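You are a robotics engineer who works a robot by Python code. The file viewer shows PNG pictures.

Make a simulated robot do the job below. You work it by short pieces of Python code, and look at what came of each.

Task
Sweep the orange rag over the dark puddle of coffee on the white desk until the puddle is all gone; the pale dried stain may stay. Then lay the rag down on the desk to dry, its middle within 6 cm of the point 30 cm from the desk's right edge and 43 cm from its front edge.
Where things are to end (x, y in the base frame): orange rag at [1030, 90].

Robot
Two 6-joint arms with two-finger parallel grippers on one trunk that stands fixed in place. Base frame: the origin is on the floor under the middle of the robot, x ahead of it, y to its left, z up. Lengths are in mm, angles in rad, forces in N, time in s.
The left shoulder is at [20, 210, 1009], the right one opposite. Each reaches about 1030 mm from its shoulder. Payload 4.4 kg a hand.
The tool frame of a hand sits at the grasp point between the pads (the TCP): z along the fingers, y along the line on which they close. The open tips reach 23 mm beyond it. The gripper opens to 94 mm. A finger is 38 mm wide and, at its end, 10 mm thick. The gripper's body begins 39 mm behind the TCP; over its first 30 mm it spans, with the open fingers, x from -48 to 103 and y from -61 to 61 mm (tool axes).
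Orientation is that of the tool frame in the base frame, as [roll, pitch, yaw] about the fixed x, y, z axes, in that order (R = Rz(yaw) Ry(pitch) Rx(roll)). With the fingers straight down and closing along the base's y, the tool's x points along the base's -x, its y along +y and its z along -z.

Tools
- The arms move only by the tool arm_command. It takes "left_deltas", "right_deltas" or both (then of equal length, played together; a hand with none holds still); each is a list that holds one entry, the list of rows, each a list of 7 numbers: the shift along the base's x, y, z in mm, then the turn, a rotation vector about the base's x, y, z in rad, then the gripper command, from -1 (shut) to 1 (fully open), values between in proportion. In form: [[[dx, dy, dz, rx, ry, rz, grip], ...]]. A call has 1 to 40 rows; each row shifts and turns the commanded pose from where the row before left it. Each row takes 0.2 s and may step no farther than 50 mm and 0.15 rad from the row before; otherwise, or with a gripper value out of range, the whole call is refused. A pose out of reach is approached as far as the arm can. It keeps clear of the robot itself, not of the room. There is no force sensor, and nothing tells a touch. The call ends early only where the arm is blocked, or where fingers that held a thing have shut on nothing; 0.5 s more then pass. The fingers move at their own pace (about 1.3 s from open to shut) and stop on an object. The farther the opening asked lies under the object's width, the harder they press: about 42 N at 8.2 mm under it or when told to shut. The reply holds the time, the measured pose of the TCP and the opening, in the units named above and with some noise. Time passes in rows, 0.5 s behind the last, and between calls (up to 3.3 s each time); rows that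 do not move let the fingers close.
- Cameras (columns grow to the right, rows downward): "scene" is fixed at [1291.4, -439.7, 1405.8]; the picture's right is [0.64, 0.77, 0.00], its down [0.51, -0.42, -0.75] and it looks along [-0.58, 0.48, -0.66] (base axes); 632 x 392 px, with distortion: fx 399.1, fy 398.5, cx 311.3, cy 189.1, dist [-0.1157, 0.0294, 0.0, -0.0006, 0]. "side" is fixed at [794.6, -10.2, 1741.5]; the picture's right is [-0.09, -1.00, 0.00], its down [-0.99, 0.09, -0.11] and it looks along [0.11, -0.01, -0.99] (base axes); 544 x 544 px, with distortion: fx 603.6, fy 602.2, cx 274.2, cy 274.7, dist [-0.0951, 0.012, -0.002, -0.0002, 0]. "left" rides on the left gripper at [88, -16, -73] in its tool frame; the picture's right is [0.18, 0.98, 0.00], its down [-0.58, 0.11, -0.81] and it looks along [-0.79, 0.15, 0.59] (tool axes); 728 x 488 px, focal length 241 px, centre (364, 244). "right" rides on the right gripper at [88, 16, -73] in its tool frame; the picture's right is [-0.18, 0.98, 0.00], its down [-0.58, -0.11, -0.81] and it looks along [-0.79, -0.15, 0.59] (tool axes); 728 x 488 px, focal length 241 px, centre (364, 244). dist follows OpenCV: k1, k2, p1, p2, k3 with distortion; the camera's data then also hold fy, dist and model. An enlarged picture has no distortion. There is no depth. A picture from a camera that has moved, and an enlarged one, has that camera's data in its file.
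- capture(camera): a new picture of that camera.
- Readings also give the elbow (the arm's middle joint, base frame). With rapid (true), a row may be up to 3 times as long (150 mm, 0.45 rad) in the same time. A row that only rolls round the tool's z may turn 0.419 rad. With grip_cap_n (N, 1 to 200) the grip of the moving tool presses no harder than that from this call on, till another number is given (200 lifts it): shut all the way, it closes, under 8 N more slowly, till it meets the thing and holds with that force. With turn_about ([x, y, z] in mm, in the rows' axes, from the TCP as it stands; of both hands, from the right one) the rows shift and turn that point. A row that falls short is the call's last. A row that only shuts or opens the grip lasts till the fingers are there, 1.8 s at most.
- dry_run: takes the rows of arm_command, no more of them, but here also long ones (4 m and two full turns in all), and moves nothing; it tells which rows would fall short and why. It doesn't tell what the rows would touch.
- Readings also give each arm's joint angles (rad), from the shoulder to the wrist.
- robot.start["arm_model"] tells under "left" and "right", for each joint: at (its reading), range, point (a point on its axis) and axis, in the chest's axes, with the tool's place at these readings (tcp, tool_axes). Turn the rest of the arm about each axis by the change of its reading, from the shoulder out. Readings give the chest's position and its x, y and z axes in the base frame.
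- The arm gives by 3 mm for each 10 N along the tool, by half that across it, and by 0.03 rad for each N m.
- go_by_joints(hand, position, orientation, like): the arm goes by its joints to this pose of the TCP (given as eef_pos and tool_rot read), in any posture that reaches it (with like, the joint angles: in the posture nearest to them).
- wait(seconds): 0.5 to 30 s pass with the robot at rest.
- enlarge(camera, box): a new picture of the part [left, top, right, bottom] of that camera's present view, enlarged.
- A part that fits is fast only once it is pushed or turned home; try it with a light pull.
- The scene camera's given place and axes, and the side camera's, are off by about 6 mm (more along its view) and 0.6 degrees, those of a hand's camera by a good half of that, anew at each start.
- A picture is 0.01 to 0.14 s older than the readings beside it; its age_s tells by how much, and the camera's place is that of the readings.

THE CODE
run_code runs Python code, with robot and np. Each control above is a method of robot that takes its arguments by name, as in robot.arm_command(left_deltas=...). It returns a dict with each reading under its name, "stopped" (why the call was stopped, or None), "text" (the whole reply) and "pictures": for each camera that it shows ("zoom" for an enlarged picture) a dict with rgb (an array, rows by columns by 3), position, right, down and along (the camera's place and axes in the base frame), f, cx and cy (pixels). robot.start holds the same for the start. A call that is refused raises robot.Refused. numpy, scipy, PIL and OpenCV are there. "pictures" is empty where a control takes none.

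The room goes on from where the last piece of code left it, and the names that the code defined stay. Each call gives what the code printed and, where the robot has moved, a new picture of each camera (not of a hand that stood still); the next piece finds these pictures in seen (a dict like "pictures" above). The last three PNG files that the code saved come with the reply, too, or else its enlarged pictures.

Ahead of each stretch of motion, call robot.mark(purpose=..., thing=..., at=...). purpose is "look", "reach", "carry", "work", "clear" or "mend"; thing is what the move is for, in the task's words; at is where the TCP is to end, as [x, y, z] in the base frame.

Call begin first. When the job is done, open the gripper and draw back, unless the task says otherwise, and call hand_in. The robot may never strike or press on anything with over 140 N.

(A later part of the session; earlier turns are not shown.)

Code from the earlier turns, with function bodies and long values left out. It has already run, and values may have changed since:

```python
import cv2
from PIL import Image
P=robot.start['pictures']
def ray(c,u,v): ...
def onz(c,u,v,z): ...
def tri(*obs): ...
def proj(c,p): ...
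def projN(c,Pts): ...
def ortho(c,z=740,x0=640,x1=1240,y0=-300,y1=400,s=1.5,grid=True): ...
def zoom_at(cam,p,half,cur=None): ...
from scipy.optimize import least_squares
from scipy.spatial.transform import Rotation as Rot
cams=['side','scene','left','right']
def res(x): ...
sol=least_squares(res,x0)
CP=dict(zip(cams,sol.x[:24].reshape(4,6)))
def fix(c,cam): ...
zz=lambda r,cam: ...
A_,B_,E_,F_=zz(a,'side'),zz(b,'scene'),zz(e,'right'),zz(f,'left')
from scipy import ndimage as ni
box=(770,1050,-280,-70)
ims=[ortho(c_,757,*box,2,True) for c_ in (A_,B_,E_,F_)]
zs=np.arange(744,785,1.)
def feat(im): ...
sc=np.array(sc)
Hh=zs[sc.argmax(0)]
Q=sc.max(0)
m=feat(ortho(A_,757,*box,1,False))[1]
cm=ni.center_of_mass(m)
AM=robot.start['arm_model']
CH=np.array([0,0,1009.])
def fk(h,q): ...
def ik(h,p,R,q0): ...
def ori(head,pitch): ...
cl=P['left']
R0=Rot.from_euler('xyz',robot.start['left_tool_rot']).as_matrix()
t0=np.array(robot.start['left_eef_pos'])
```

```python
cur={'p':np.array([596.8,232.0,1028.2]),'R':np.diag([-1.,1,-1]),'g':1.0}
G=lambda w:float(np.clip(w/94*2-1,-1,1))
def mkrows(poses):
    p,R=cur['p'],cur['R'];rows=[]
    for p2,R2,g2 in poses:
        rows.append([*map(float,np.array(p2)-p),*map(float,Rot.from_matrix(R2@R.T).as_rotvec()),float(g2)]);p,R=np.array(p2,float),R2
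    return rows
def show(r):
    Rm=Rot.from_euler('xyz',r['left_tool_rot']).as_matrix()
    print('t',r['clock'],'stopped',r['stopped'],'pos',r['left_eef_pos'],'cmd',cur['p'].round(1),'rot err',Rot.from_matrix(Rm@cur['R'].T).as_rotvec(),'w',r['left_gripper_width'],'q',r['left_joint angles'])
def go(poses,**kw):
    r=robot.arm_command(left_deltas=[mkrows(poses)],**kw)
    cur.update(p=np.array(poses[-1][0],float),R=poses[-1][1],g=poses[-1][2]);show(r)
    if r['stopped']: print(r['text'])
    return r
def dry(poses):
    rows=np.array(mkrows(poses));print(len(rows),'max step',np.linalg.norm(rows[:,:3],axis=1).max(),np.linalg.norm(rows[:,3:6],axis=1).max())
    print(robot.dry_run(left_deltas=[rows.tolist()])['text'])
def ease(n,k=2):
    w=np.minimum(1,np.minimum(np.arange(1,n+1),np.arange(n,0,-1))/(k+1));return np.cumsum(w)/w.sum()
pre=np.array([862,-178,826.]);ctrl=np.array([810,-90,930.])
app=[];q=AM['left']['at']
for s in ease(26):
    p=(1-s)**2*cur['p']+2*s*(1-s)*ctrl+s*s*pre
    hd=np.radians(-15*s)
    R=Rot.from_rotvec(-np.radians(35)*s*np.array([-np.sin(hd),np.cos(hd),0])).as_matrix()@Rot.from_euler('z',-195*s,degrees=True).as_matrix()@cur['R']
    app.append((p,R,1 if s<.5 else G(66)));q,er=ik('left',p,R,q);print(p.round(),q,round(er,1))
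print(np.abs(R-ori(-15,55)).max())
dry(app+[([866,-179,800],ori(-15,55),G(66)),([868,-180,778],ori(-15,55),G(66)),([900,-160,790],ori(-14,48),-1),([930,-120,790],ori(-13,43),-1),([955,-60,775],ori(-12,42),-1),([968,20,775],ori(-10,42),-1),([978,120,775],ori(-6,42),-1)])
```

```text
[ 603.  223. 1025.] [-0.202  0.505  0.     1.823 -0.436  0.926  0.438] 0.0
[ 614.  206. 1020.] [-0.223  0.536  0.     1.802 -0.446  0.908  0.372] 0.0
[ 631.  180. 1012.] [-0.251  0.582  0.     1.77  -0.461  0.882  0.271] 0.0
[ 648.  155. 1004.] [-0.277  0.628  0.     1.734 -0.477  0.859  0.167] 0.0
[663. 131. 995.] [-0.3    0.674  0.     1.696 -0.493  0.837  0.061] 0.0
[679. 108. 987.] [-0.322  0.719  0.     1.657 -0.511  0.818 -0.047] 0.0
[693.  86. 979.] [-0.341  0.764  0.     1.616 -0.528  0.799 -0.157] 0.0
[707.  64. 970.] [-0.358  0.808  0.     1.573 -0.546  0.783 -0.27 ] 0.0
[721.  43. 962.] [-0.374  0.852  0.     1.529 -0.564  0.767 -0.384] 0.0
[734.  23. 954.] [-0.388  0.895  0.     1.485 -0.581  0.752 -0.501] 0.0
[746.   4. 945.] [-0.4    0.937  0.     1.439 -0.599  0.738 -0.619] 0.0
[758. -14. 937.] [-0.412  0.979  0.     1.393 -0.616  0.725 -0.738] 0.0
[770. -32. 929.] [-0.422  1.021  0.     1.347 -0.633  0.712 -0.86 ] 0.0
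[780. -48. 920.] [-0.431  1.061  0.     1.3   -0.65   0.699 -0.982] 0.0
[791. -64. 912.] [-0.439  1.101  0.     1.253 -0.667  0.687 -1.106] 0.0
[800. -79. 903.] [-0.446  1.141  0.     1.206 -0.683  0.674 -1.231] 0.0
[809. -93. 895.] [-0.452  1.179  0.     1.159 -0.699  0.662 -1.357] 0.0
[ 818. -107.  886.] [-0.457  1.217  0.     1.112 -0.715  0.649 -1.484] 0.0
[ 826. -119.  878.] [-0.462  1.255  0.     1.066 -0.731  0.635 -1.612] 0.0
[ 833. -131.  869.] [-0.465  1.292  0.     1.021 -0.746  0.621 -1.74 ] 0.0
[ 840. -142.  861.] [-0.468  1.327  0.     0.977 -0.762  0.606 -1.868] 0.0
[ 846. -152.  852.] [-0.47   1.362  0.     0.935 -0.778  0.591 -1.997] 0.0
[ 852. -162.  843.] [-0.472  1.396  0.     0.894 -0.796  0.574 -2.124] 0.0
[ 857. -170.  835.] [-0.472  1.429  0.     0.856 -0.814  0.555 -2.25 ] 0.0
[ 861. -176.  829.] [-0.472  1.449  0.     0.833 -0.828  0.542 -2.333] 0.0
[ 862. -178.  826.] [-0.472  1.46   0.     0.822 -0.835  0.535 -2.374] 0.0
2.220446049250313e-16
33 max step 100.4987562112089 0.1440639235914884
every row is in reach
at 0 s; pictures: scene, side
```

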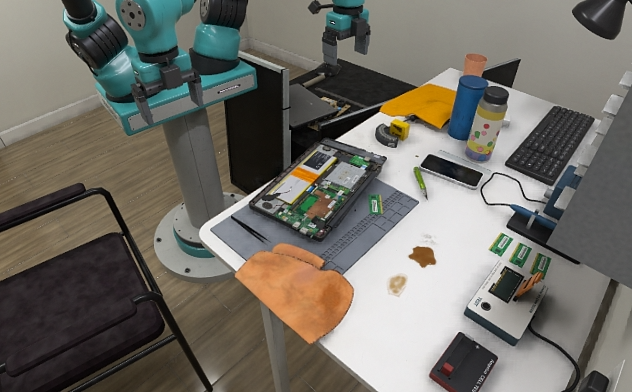

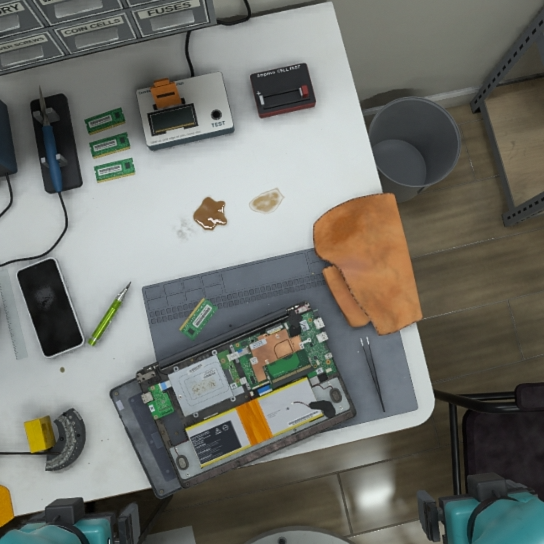

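```python
robot.mark(purpose='reach',thing='orange rag',at=[868,-180,781])
r=go(app)
PRE=r['pictures'];print(PRE.keys())
```

```text
t 5.7 stopped None pos [862.7, -177.6, 825.4] cmd [ 862. -178.  826.] rot err [ 0.    -0.003 -0.001] w 66.1 q [-0.471, 1.461, 0.0, 0.824, -0.841, 0.534, -2.368]
dict_keys([])
at 6 s; pictures: scene, left, side
```

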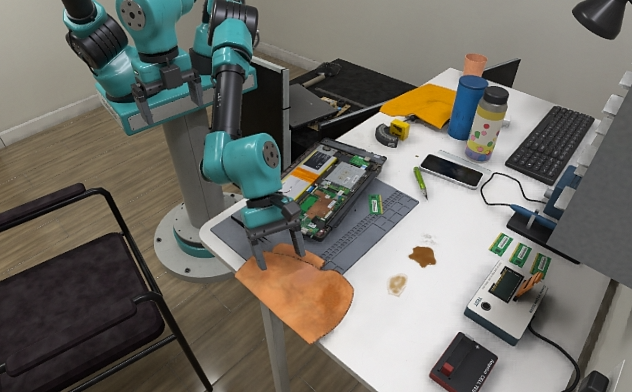

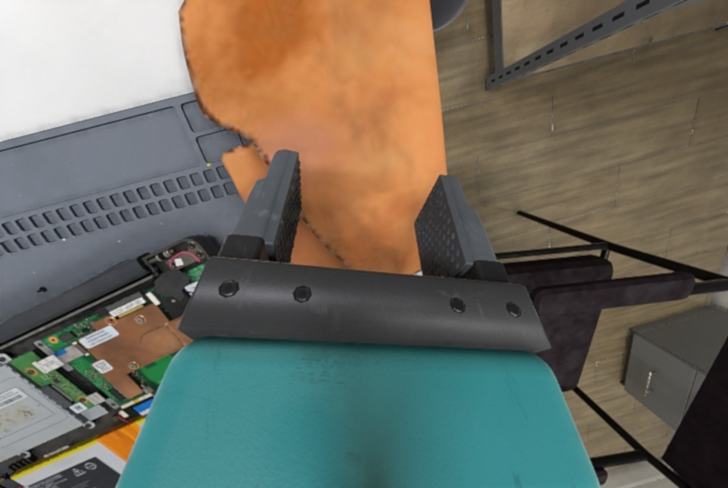

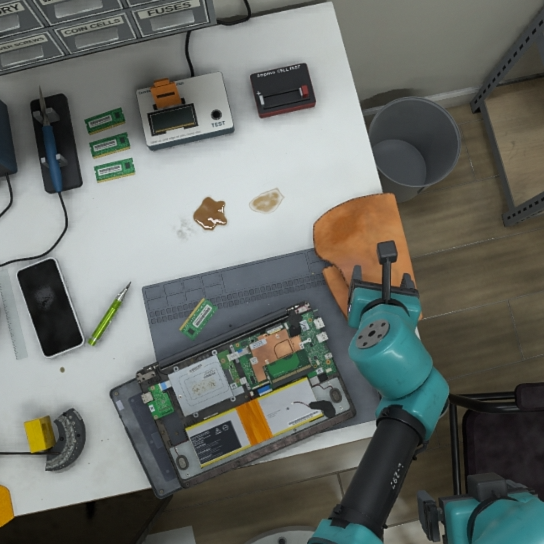

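```python
PRE=dict(seen)
Rnow=Rot.from_euler('xyz',r['left_tool_rot']).as_matrix()
def fixL(c,Rn):
    T=Rn@R0.T;c=dict(c);R=Rot.from_rotvec(T@CP['left'][3:]);c['position']=np.array(c['position'])+T@CP['left'][:3]
    for k_ in('right','down','along'): c[k_]=R.apply(np.array(c[k_]))
    return c
zc=robot.enlarge(camera='left',box=[150,120,270,200])['pictures']['zoom']
im=zc['rgb'].astype(float);m=(im[...,1]>im[...,2]*1.25)&(im[...,0]<im[...,1]*1.15)&(im[...,1]>120)
lab,n_=ni.label(ni.binary_opening(m,iterations=2));cs=ni.center_of_mass(m,lab,range(1,n_+1));print(cs)
v,u=cs[0]
print(onz(fixL(zc,Rnow),u,v,751.3),onz(zc,u,v,751.3))
o2,d2=ray(zc,u,v);T=Rnow@R0.T
def res2(x):
    cp=x[12:18];pts=x[25:].reshape(-1,3);dd=Rot.from_rotvec(T@cp[3:]).apply(d2);q=pts[0]-o2-T@cp[:3]
    return np.r_[res(x),(q-dd*(q@dd))/1.0]
sol2=least_squares(res2,sol.x);cov=np.linalg.inv(sol2.jac.T@sol2.jac);print(sol2.cost,sol2.x[:24].reshape(4,6),sol2.x[24],np.sqrt(cov[24,24]),sol2.x[25:28])
z1=robot.enlarge(camera='scene',box=[215,190,365,310])['pictures']['zoom']
im=z1['rgb'].copy();c_=fix(z1,'scene')
for x in(-17,17):
    for y in(-33,33,-43,43):
        u,v=proj(c_,np.array(r['left_eef_pos'])+Rnow@[x,y,23]);cv2.circle(im,(int(u),int(v)),2,(255,0,0),-1)
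Image.fromarray(im).save('t.png')
```

```text
[(np.float64(272.40671641791045), np.float64(355.27985074626866))]
[902.861 -81.595 751.3  ] [902.418 -83.597 751.3  ]
9.774009543189715 [[-0.636  0.739  7.731  0.001  0.002  0.002]
 [-3.903  1.114  0.741 -0.003  0.009  0.007]
 [-0.853  0.517  1.644 -0.003  0.001  0.001]
 [ 3.392  1.559 -3.944 -0.002  0.001 -0.004]] 746.9360418663173 2.820597731318305 [901.998 -83.112 751.279]
at 6 s; pictures: t.png
```

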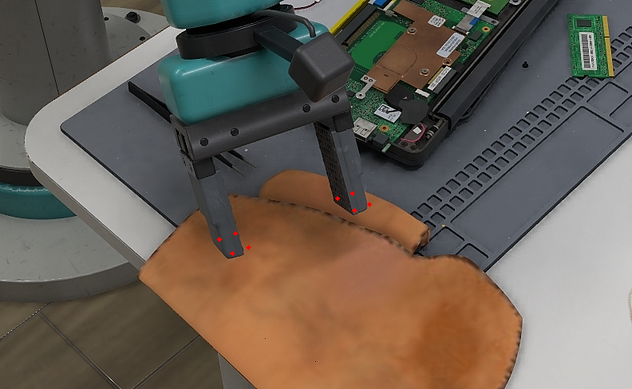

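```python
def line(p2,R2=None,g=None,n=6,k=2):
    p2=np.array(p2,float);R2=cur['R'] if R2 is None else R2;g=cur['g'] if g is None else g
    rv=Rot.from_matrix(R2@cur['R'].T).as_rotvec()
    return [(cur['p']+s*(p2-cur['p']),Rot.from_rotvec(rv*s).as_matrix()@cur['R'],g) for s in ease(n,k)]
r=go(line([868,-179,789],n=5))
z1=robot.enlarge(camera='scene',box=[215,215,375,350])
```

```text
t 7.0 stopped None pos [867.4, -178.7, 786.7] cmd [ 868. -179.  789.] rot err [ 0.002 -0.002  0.002] w 66.1 q [-0.457, 1.539, 0.0, 0.737, -0.827, 0.531, -2.395]
at 7 s; pictures: scene, left, side, 057_zoom.png
```

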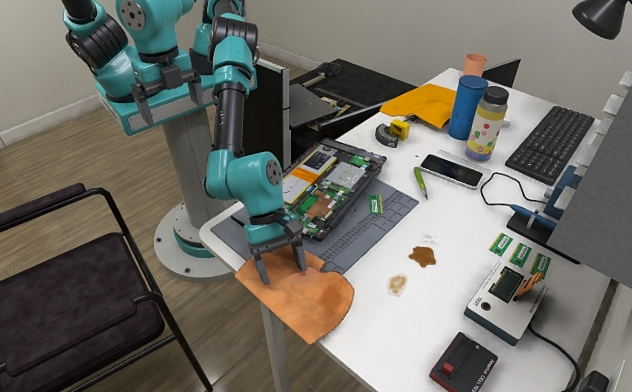

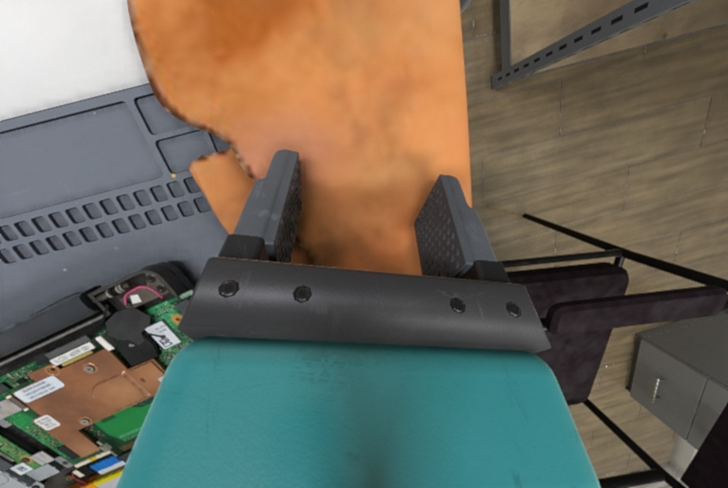

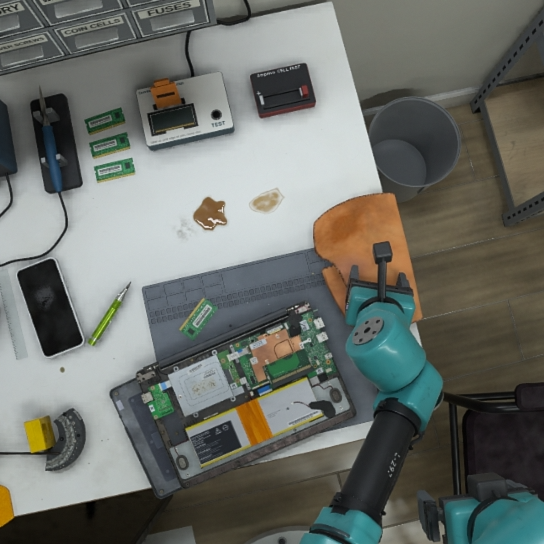

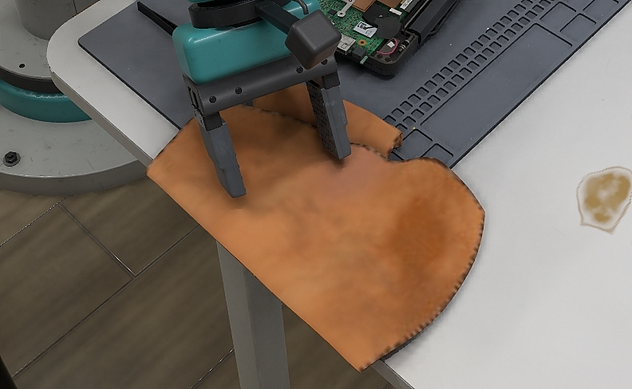

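```python
r=go(line([868,-179.5,782],n=2))
z1=robot.enlarge(camera='scene',box=[230,225,330,310])
print(z1['text'])
```

```text
t 7.6 stopped None pos [867.4, -180.0, 784.7] cmd [ 868.  -179.5  782. ] rot err [ 0.003 -0.005  0.005] w 66.1 q [-0.456, 1.546, 0.0, 0.733, -0.838, 0.527, -2.386]
4.48 times; it has an f, cx and cy of its own
at 8 s; pictures: scene, side, 060_zoom.png
```

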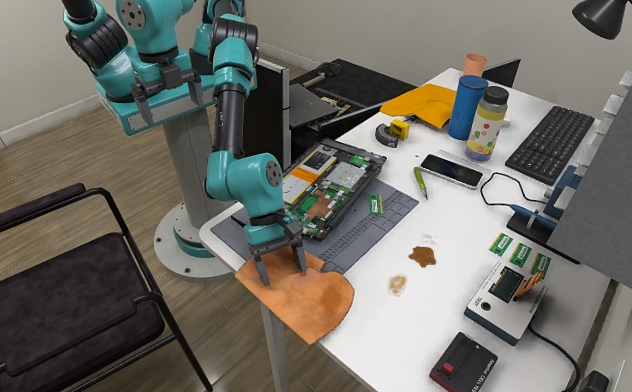

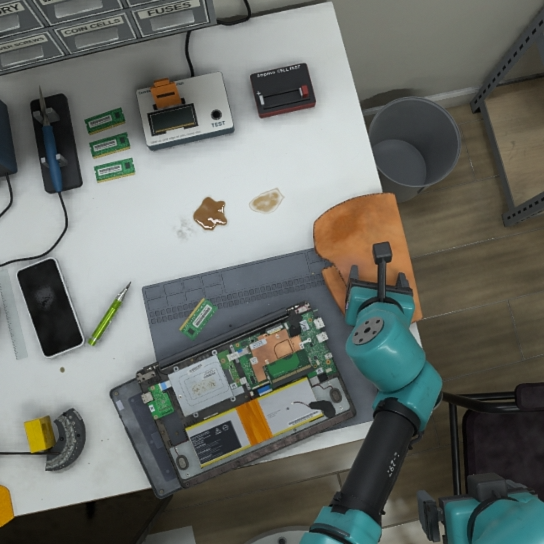

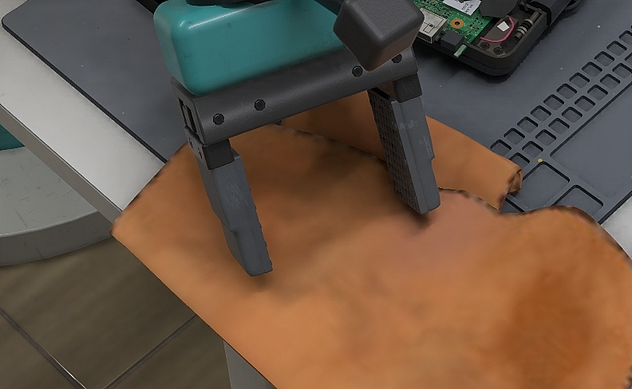

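```python
r=go([(cur['p'],cur['R'],-1)])
z1=robot.enlarge(camera='scene',box=[215,215,375,350]);c1=robot.capture(camera='left');Image.fromarray(c1['pictures']['left']['rgb']).save('l.png');Image.fromarray(z1['pictures']['zoom']['rgb']).save('z.png')
```

```text
t 12.8 stopped None pos [867.3, -180.2, 784.9] cmd [ 868.  -179.5  782. ] rot err [ 0.    -0.007 -0.001] w 3.0 q [-0.454, 1.541, 0.0, 0.744, -0.846, 0.518, -2.381]
at 13 s; pictures: scene, left, side, l.png, z.png
```

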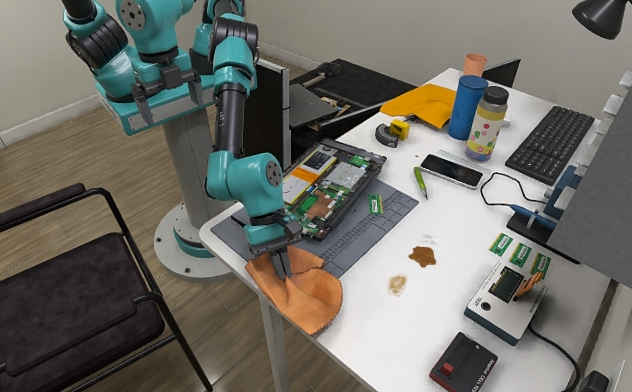

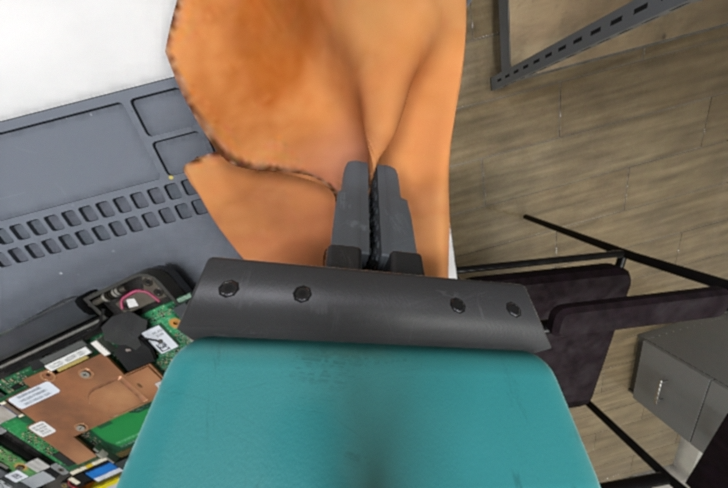

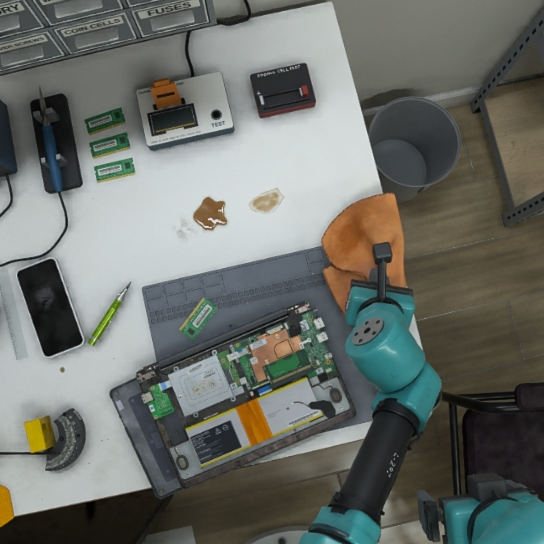

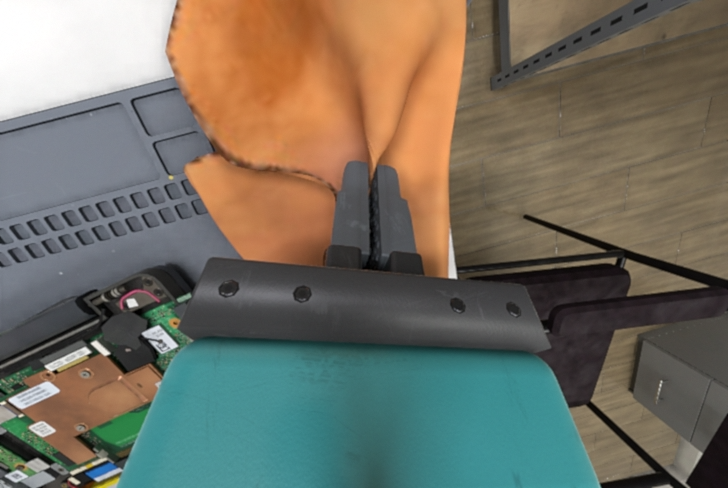

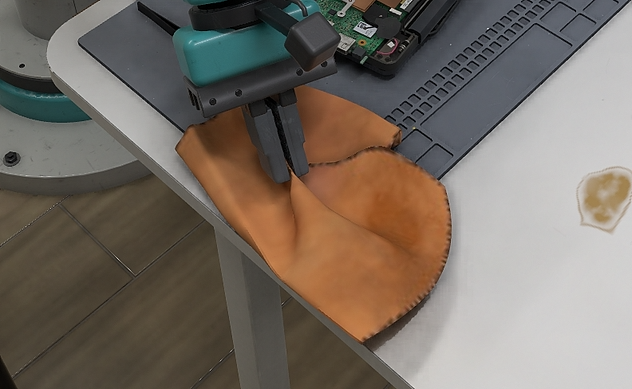

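```python
qn=r['left_joint angles']
for pt in (55,50,46,42,38):
  for z in (782,815):
    out=[]
    for y in (-150,-110,-60,0,80,130):
        hd=np.interp(y,[-180,130],[-15,-3])
        lo,hi=850,1020
        for _ in range(8):
            x=(lo+hi)/2;q,er=ik('left',np.array([x,y,z]),ori(hd,pt),qn)
            if er<.2: lo=x
            else: hi=x
        out.append(round(lo))
    print(pt,z,out)
from scipy.interpolate import PchipInterpolator
st={'hd':-15,'pt':55}
def spline(wps,n,g=-1,k=2):
    W=np.array([[*cur['p'],st['hd'],st['pt']]]+wps,float);t=np.r_[0,np.cumsum(np.linalg.norm(np.diff(W[:,:3],axis=0),axis=1))]
    f_=PchipInterpolator(t/t[-1],W);return [(w[:3],ori(w[3],w[4]),g) for w in f_(ease(n,k))]
def gos(wps,n,g=-1,k=2):
    r=go(spline(wps,n,g,k));st.update(hd=wps[-1][3],pt=wps[-1][4]);return r
w1=[[878,-174,805,-15,52],[903,-145,815,-14,46],[922,-105,812,-13,45],[938,-55,795,-11,46]]
for p,R,g_ in spline(w1,11): print(p.round(),ik('left',p,R,qn))
dry(spline(w1,11))
```

```text
55 782 [896, 911, 928, 944, 958, 964]
55 815 [898, 914, 930, 946, 961, 966]
50 782 [908, 924, 940, 956, 970, 976]
50 815 [912, 927, 943, 959, 973, 978]
46 782 [918, 934, 950, 965, 979, 984]
46 815 [922, 936, 953, 968, 982, 987]
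42 782 [928, 942, 958, 974, 987, 993]
42 815 [931, 946, 962, 977, 991, 996]
38 782 [936, 951, 967, 981, 995, 1001]
38 815 [940, 954, 970, 985, 999, 1004]
[ 870. -179.  789.] (array([-0.455,  1.544,  0.   ,  0.728, -0.834,  0.523, -2.393]), np.float64(3.077869250507907e-13))
[ 875. -176.  801.] (array([-0.451,  1.524,  0.   ,  0.75 , -0.871,  0.502, -2.362]), np.float64(3.3547190590778676e-13))
[ 884. -169.  809.] (array([-0.434,  1.506,  0.   ,  0.784, -0.969,  0.451, -2.281]), np.float64(2.224864223799233e-13))
[ 897. -154.  814.] (array([-0.402,  1.488,  0.   ,  0.827, -1.135,  0.389, -2.137]), np.float64(4.5098532756717305e-12))
[ 907. -138.  815.] (array([-0.378,  1.486,  0.   ,  0.826, -1.185,  0.367, -2.104]), np.float64(4.1746090694678333e-13))
[ 915. -122.  814.] (array([-0.356,  1.484,  0.   ,  0.821, -1.196,  0.354, -2.107]), np.float64(4.0934110222209993e-13))
[ 922. -105.  812.] (array([-0.335,  1.481,  0.   ,  0.817, -1.193,  0.345, -2.121]), np.float64(4.279873594499e-13))
[928. -88. 808.] (array([-0.317,  1.483,  0.   ,  0.805, -1.173,  0.343, -2.15 ]), np.float64(7.256881333882612e-13))
[934. -72. 803.] (array([-0.298,  1.489,  0.   ,  0.788, -1.141,  0.344, -2.187]), np.float64(4.1414256366406936e-13))
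[937. -61. 798.] (array([-0.287,  1.495,  0.   ,  0.774, -1.113,  0.349, -2.219]), np.float64(3.102621003490774e-13))
[938. -55. 795.] (array([-0.281,  1.499,  0.   ,  0.766, -1.096,  0.352, -2.236]), np.float64(5.071946381665971e-13))
11 max step 19.965542014392142 0.05739272855075154
every row is in reach
at 13 s; pictures: scene, side
```

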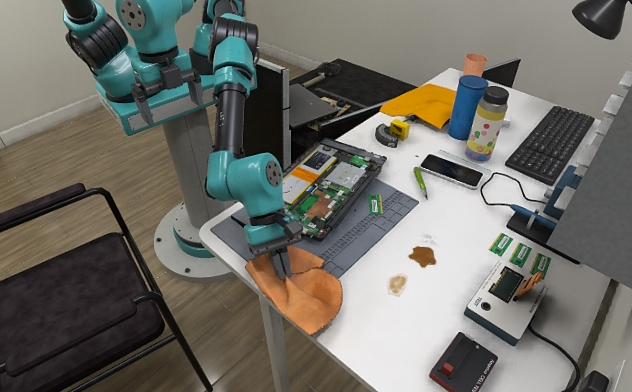

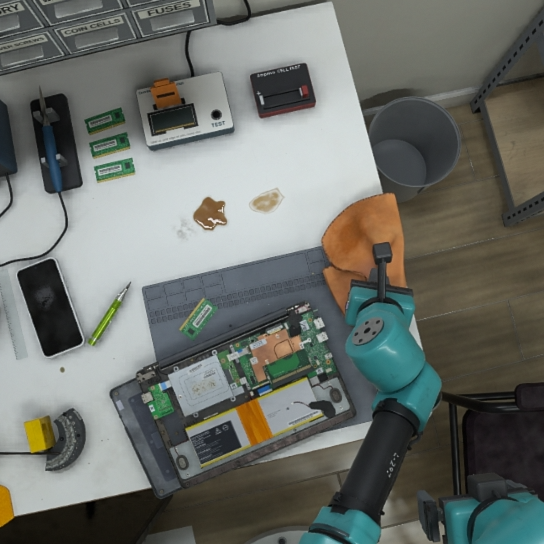

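```python
robot.mark(purpose='carry',thing='orange rag',at=[938,-55,795])
r=gos(w1,11)
z1=robot.enlarge(camera='scene',box=[270,190,450,340]);z2=robot.enlarge(camera='side',box=[170,130,390,350])
```

```text
t 15.5 stopped None pos [939.1, -54.5, 794.8] cmd [938. -55. 795.] rot err [-0.006  0.    -0.005] w 2.9 q [-0.281, 1.496, 0.0, 0.768, -1.086, 0.347, -2.246]
at 16 s; pictures: scene, left, side, 069_zoom.png, 070_zoom.png
```

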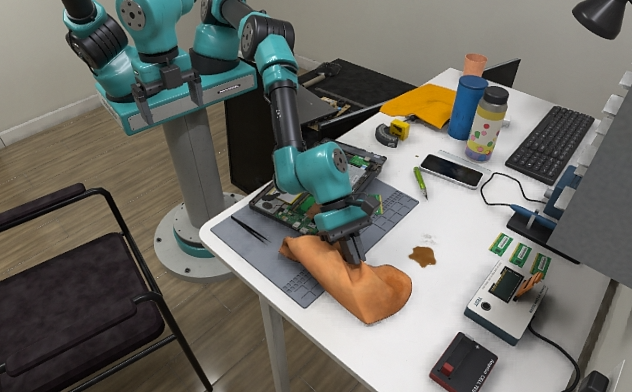

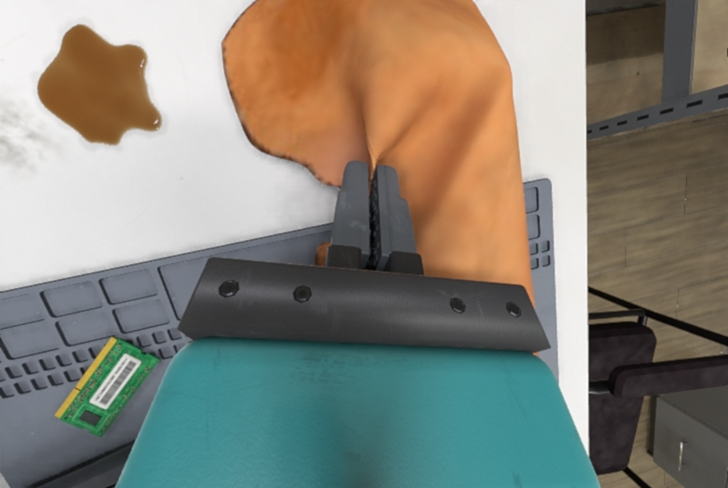

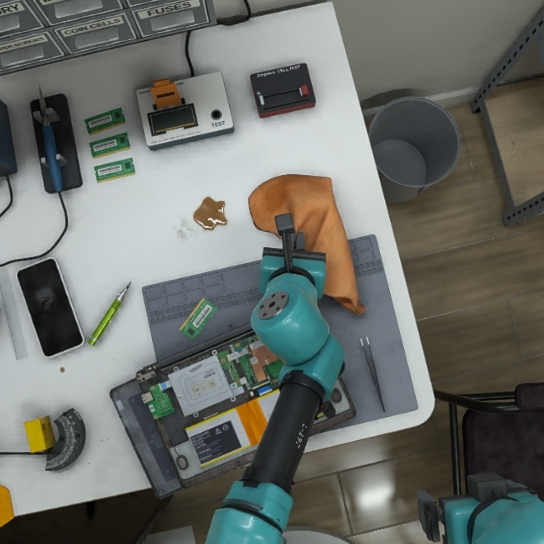

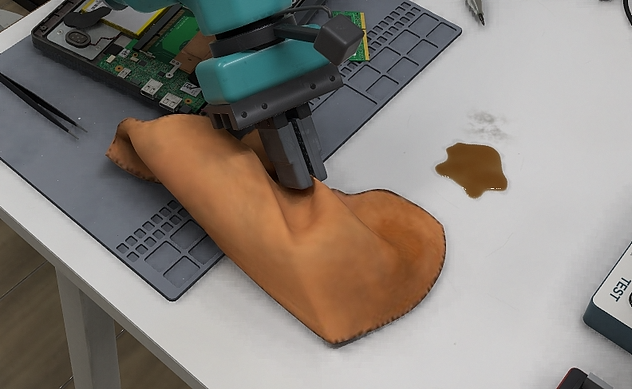

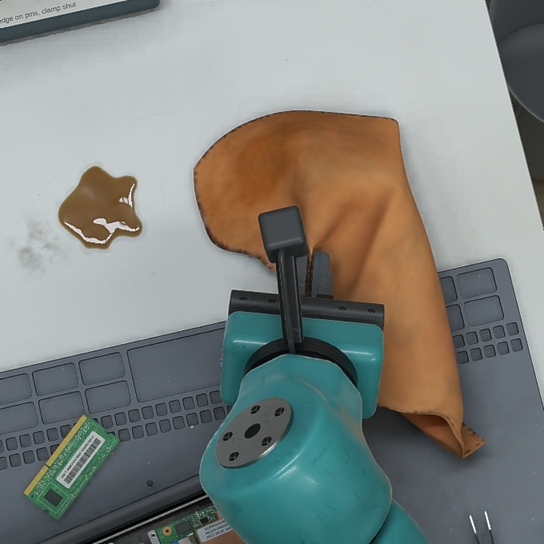

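```python
CP=dict(zip(cams,sol2.x[:24].reshape(4,6)))
def views(box=(780,1180,-220,280),z=752):
    s1=fix(robot.enlarge(camera='side',box=[90,90,400,400])['pictures']['zoom'],'side')
    s2=fix(robot.enlarge(camera='scene',box=[250,165,530,365])['pictures']['zoom'],'scene')
    Image.fromarray(np.hstack([ortho(s1,z,*box,1.5),ortho(s2,z,*box,1.5)])).save('o.png')
    return s1,s2
views()
z3=robot.enlarge(camera='right',box=[370,140,630,300])['pictures']['zoom'];Image.fromarray(z3['rgb']).save('rz.png')
```

```text
at 16 s; pictures: o.png, rz.png
```

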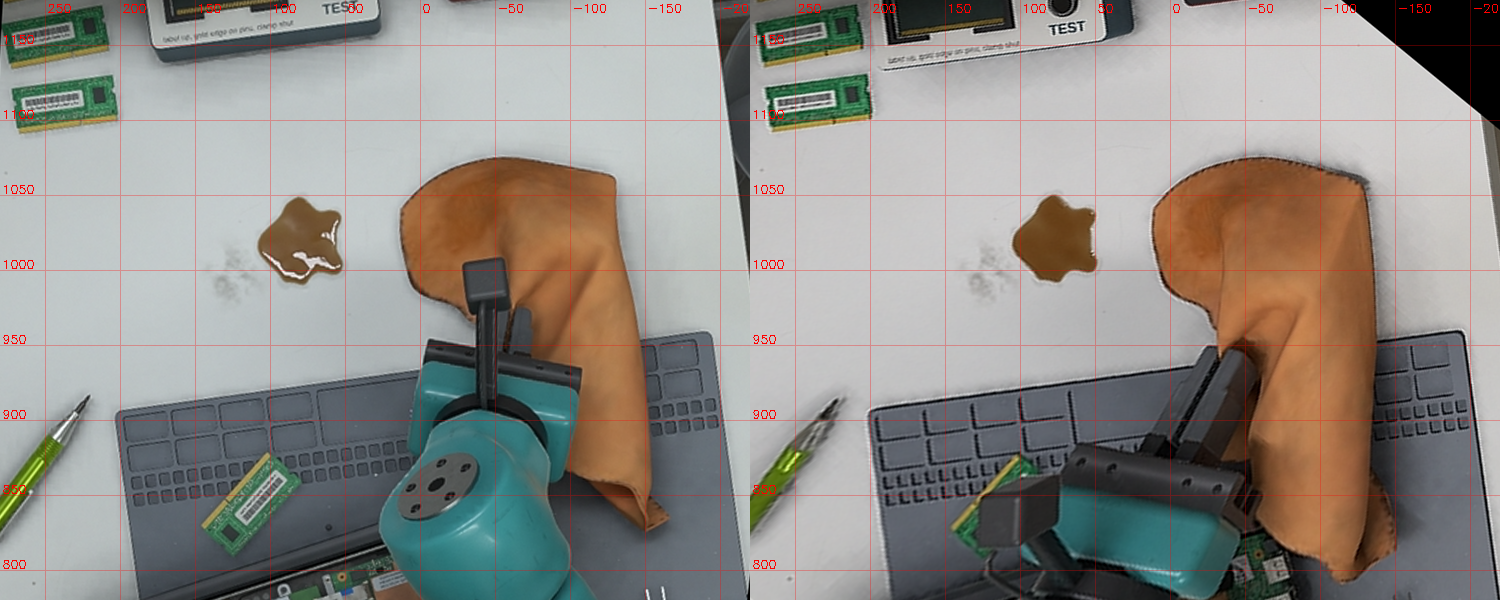

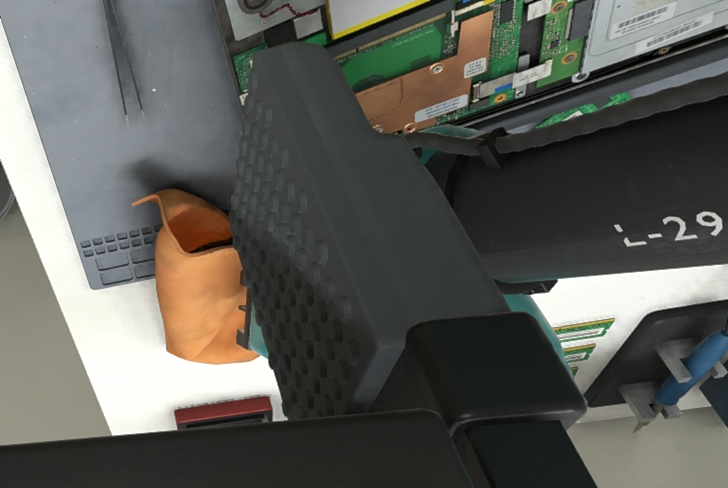

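```python
robot.mark(purpose='work',thing='dark puddle of coffee',at=[962,115,783])
r=gos([[950,-15,785,-10,46],[957,40,783,-9,48],[962,115,783,-7,50]],14)
views();z3=robot.enlarge(camera='scene',box=[320,165,500,315])['pictures']['zoom'];Image.fromarray(z3['rgb']).save('rz.png')
```

```text
t 18.9 stopped None pos [960.9, 114.2, 782.5] cmd [962. 115. 783.] rot err [-0.001 -0.003 -0.   ] w 2.9 q [-0.115, 1.447, 0.0, 0.707, -0.749, 0.394, -2.662]
at 19 s; pictures: scene, left, side, o.png, rz.png
```

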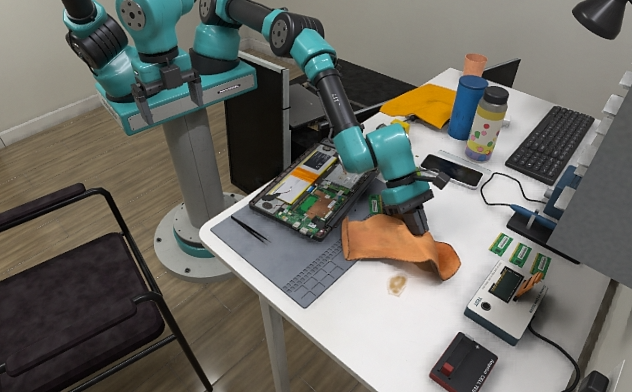

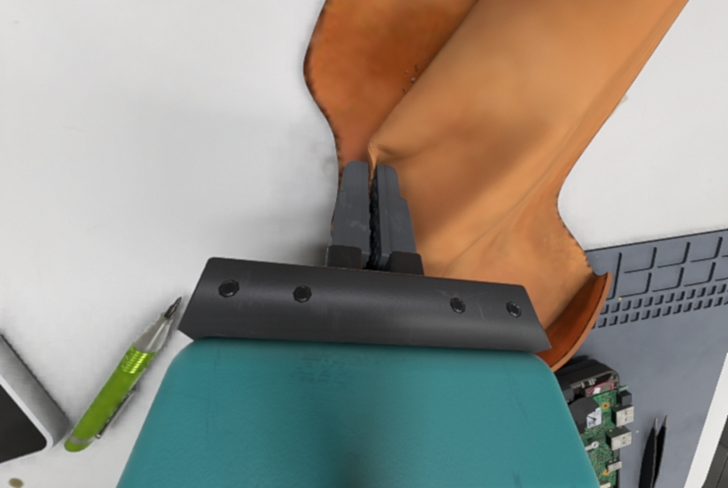

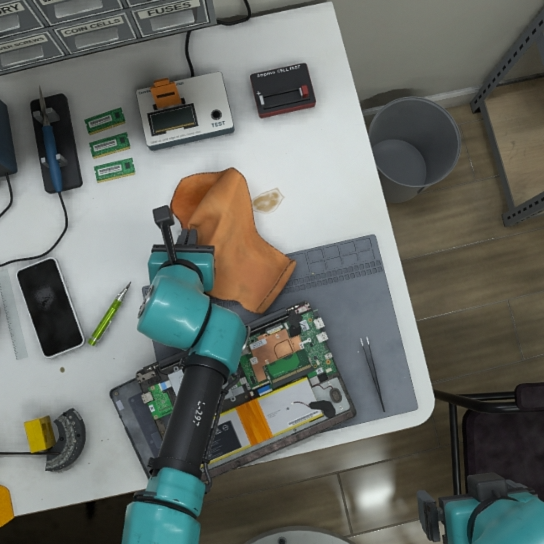

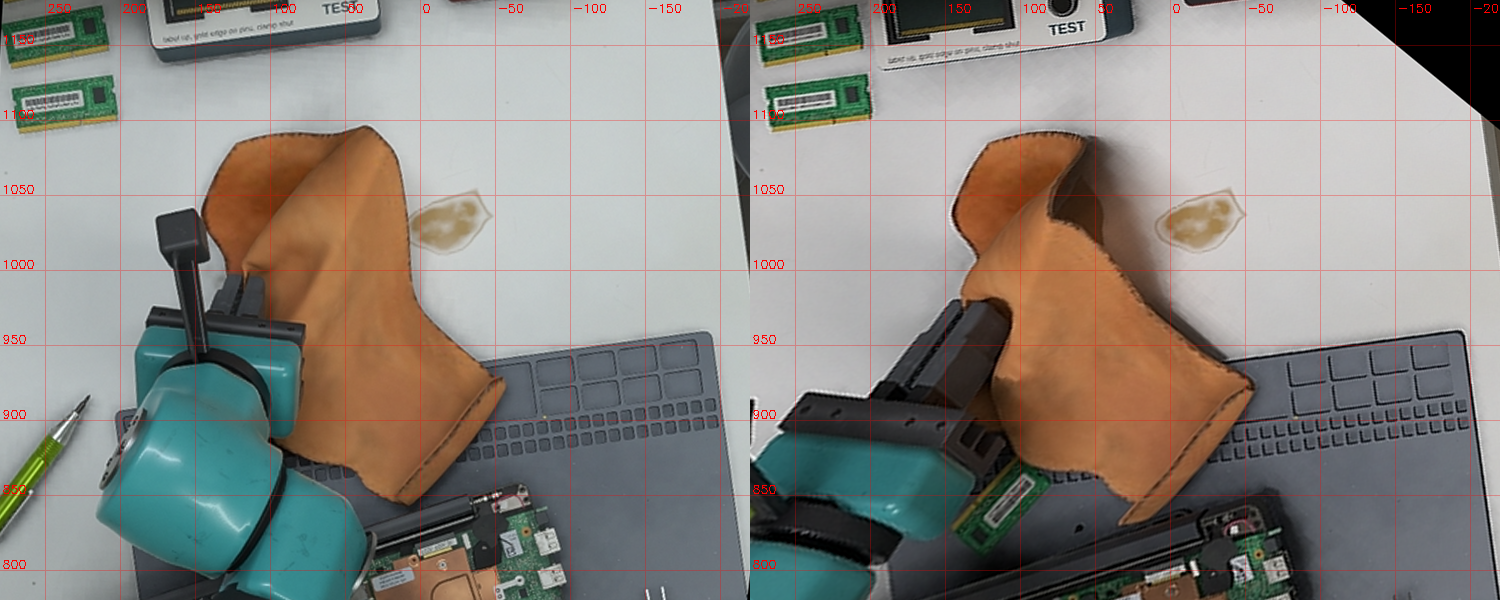

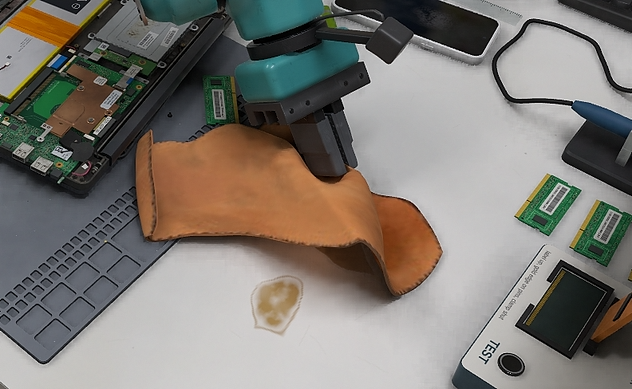

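```python
robot.mark(purpose='work',thing='dark puddle of coffee',at=[942,-25,784])
w2=[[955,45,783,-9,50],[942,-25,784,-11,49]]
print([round(ik('left',p,R,r['left_joint angles'])[0][3],2) for p,R,_ in spline(w2,13)])
r=gos(w2,13)
views();z3=robot.enlarge(camera='scene',box=[300,175,480,325])['pictures']['zoom'];Image.fromarray(z3['rgb']).save('rz.png')
```

```text
[np.float64(0.68), np.float64(0.68), np.float64(0.67), np.float64(0.67), np.float64(0.67), np.float64(0.66), np.float64(0.65), np.float64(0.65), np.float64(0.66), np.float64(0.66), np.float64(0.67), np.float64(0.68), np.float64(0.68)]
t 22.0 stopped None pos [943.3, -24.1, 785.4] cmd [942. -25. 784.] rot err [0.001 0.001 0.004] w 3.0 q [-0.262, 1.52, 0.0, 0.674, -0.848, 0.422, -2.499]
at 22 s; pictures: scene, left, side, o.png, rz.png
```

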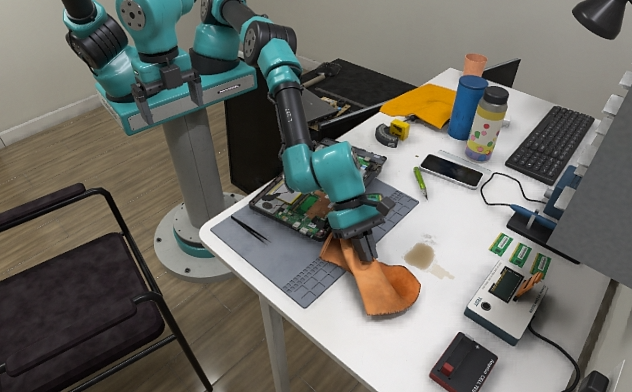

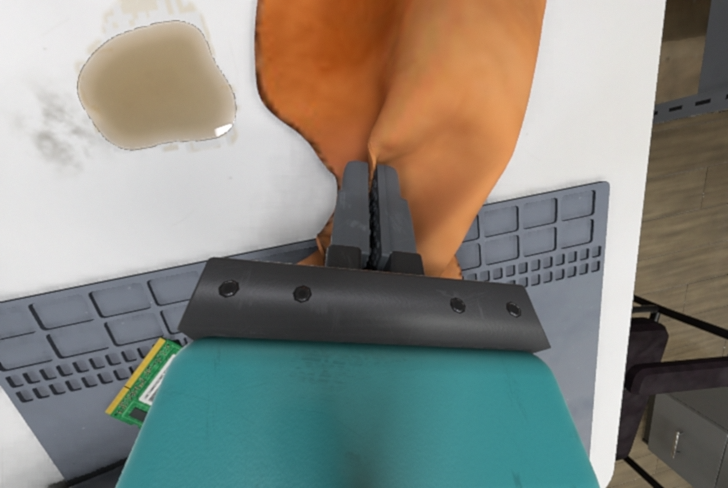

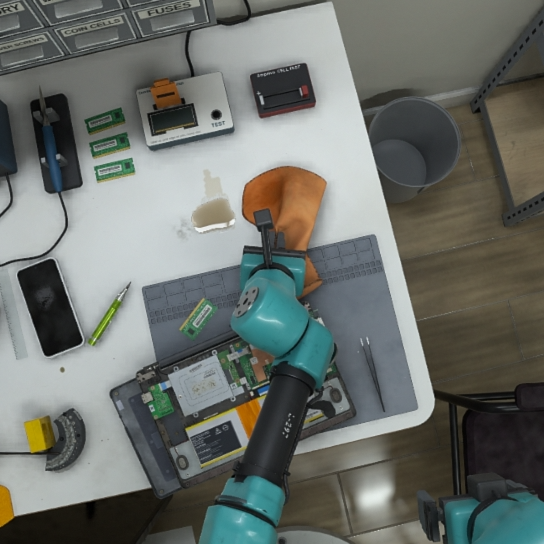

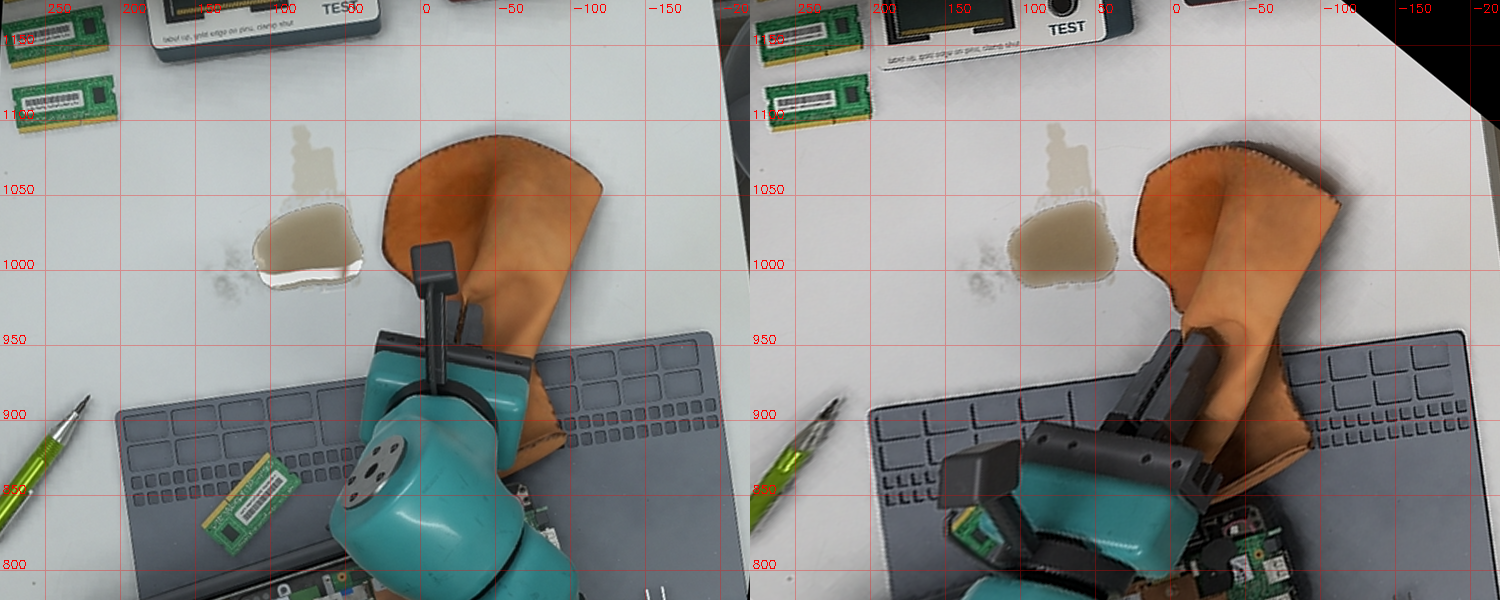

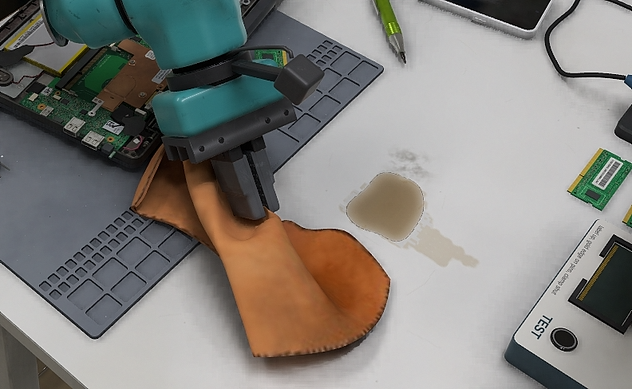

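```python
za=robot.enlarge(camera='scene',box=[335,235,465,330]);zb=robot.enlarge(camera='side',box=[180,150,340,310]);zc=robot.enlarge(camera='right',box=[430,150,640,290])
qn=r['left_joint angles']
for pt in (36,40,44,50,56):
    for hd in (-20,-10,0,10,20,30):
        best=[]
        for q0 in (qn,[-.2,1.45,0,.8,-2.2,-.3,-1.5]):
            q,er=ik('left',np.array([945,40,780]),ori(hd,pt),q0)
            if er<.3: best.append(q.round(2)[3:])
        print(pt,hd,best)
```

```text
36 -20 []
36 -10 [array([ 0.96, -2.5 ,  0.18, -0.99]), array([ 0.96, -2.5 ,  0.18, -0.99])]
36 0 [array([ 0.99, -2.22,  0.36, -1.12]), array([ 0.99, -2.22,  0.36, -1.12])]
36 10 [array([ 0.96, -2.02,  0.51, -1.18]), array([ 0.96, -2.02,  0.51, -1.18])]
36 20 [array([ 0.87, -1.83,  0.66, -1.24]), array([ 0.87, -1.83,  0.66, -1.24])]
36 30 [array([ 0.69, -1.63,  0.81, -1.32]), array([ 0.69, -1.63,  0.81, -1.32])]
40 -20 [array([ 0.94, -2.29,  0.  , -1.32])]
40 -10 [array([ 0.98, -2.11,  0.18, -1.35]), array([ 0.98, -2.11,  0.18, -1.35])]
40 0 [array([ 0.98, -1.97,  0.34, -1.35]), array([ 0.98, -1.97,  0.34, -1.35])]
40 10 [array([ 0.94, -1.82,  0.49, -1.36]), array([ 0.94, -1.82,  0.49, -1.36])]
40 20 [array([ 0.84, -1.66,  0.64, -1.38]), array([ 0.84, -1.66,  0.64, -1.38])]
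40 30 [array([ 0.63, -1.48,  0.8 , -1.46]), array([ 0.63, -1.48,  0.8 , -1.46])]
44 -20 [array([ 0.86, -0.75,  0.18, -2.77]), array([ 0.86, -0.75,  0.18, -2.77])]
44 -10 [array([ 0.97, -1.61,  0.21, -1.81]), array([ 0.97, -1.61,  0.21, -1.81])]
44 0 [array([ 0.95, -1.65,  0.35, -1.64]), array([ 0.95, -1.65,  0.35, -1.64])]
44 10 [array([ 0.89, -1.58,  0.49, -1.57]), array([ 0.89, -1.58,  0.49, -1.57])]
44 20 [array([ 0.77, -1.47,  0.65, -1.55]), array([ 0.77, -1.47,  0.65, -1.55])]
44 30 [array([ 0.5 , -1.3 ,  0.83, -1.64]), array([ 0.5 , -1.3 ,  0.83, -1.64])]
50 -20 []
50 -10 [array([ 0.79, -0.88,  0.36, -2.51]), array([ 0.79, -0.88,  0.36, -2.51])]
50 0 [array([ 0.81, -1.13,  0.43, -2.12]), array([ 0.81, -1.13,  0.43, -2.12])]
50 10 [array([ 0.75, -1.19,  0.56, -1.93]), array([ 0.75, -1.19,  0.56, -1.93])]
50 20 [array([ 0.6 , -1.15,  0.71, -1.86]), array([ 0.6 , -1.15,  0.71, -1.86])]
50 30 []
56 -20 []
56 -10 [array([ 0.51, -0.55,  0.62, -2.83]), array([ 0.51, -0.55,  0.62, -2.83])]
56 0 [array([ 0.53, -0.73,  0.64, -2.52]), array([ 0.53, -0.73,  0.64, -2.52])]
56 10 [array([ 0.35, -0.78,  0.78, -2.37]), array([ 0.35, -0.78,  0.78, -2.37])]
56 20 []
56 30 []
at 22 s; pictures: 085_zoom.png, 086_zoom.png, 087_zoom.png
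```

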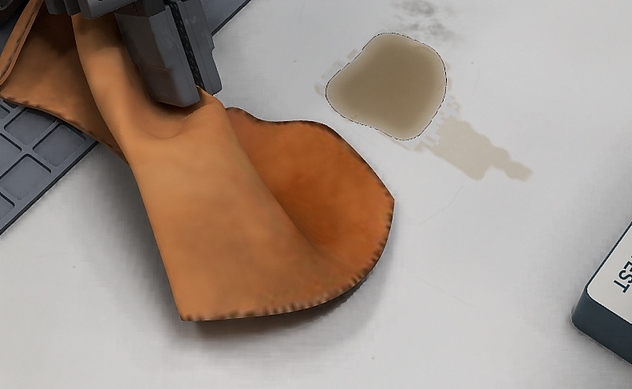

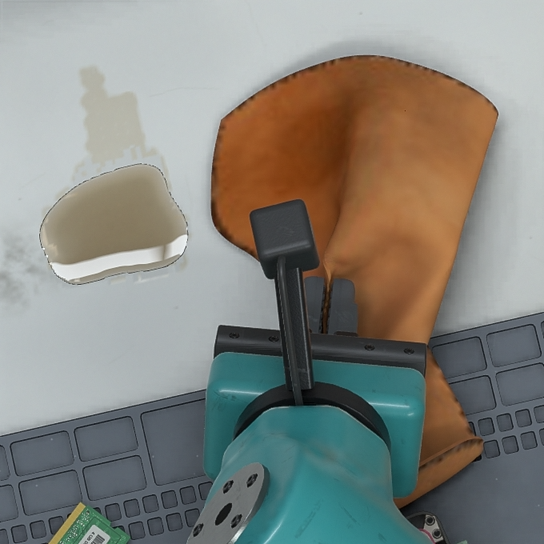

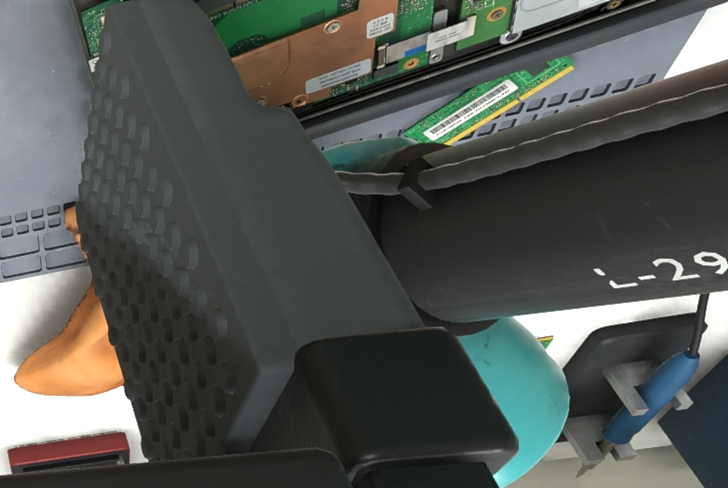

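```python
def chk(w,n):
    q=r['left_joint angles'];o=[]
    for p,R,_ in spline(w,n):
        q,er=ik('left',p,R,q);o.append((round(float(q[3]),2),round(float(er),1)))
    print('min elbow',min(a_ for a_,_ in o),'max err',max(b_ for _,b_ in o));return min(a_ for a_,_ in o)>.5 and max(b_ for _,b_ in o)<.3
w3=[[940,10,783,4,48],[943,50,781,14,48],[950,105,780,22,48]]
if chk(w3,17):
    robot.mark(purpose='work',thing='dark puddle of coffee',at=w3[-1][:3])
    r=gos(w3,17)
    views();z3=robot.enlarge(camera='scene',box=[320,165,500,315])['pictures']['zoom'];Image.fromarray(z3['rgb']).save('rz.png')
```

```text
min elbow 0.71 max err 0.0
t 25.8 stopped None pos [950.0, 105.7, 781.9] cmd [950. 105. 780.] rot err [-0.    -0.004 -0.002] w 2.9 q [-0.148, 1.464, 0.0, 0.794, -1.356, 0.63, -1.674]
at 26 s; pictures: scene, left, side, o.png, rz.png
```

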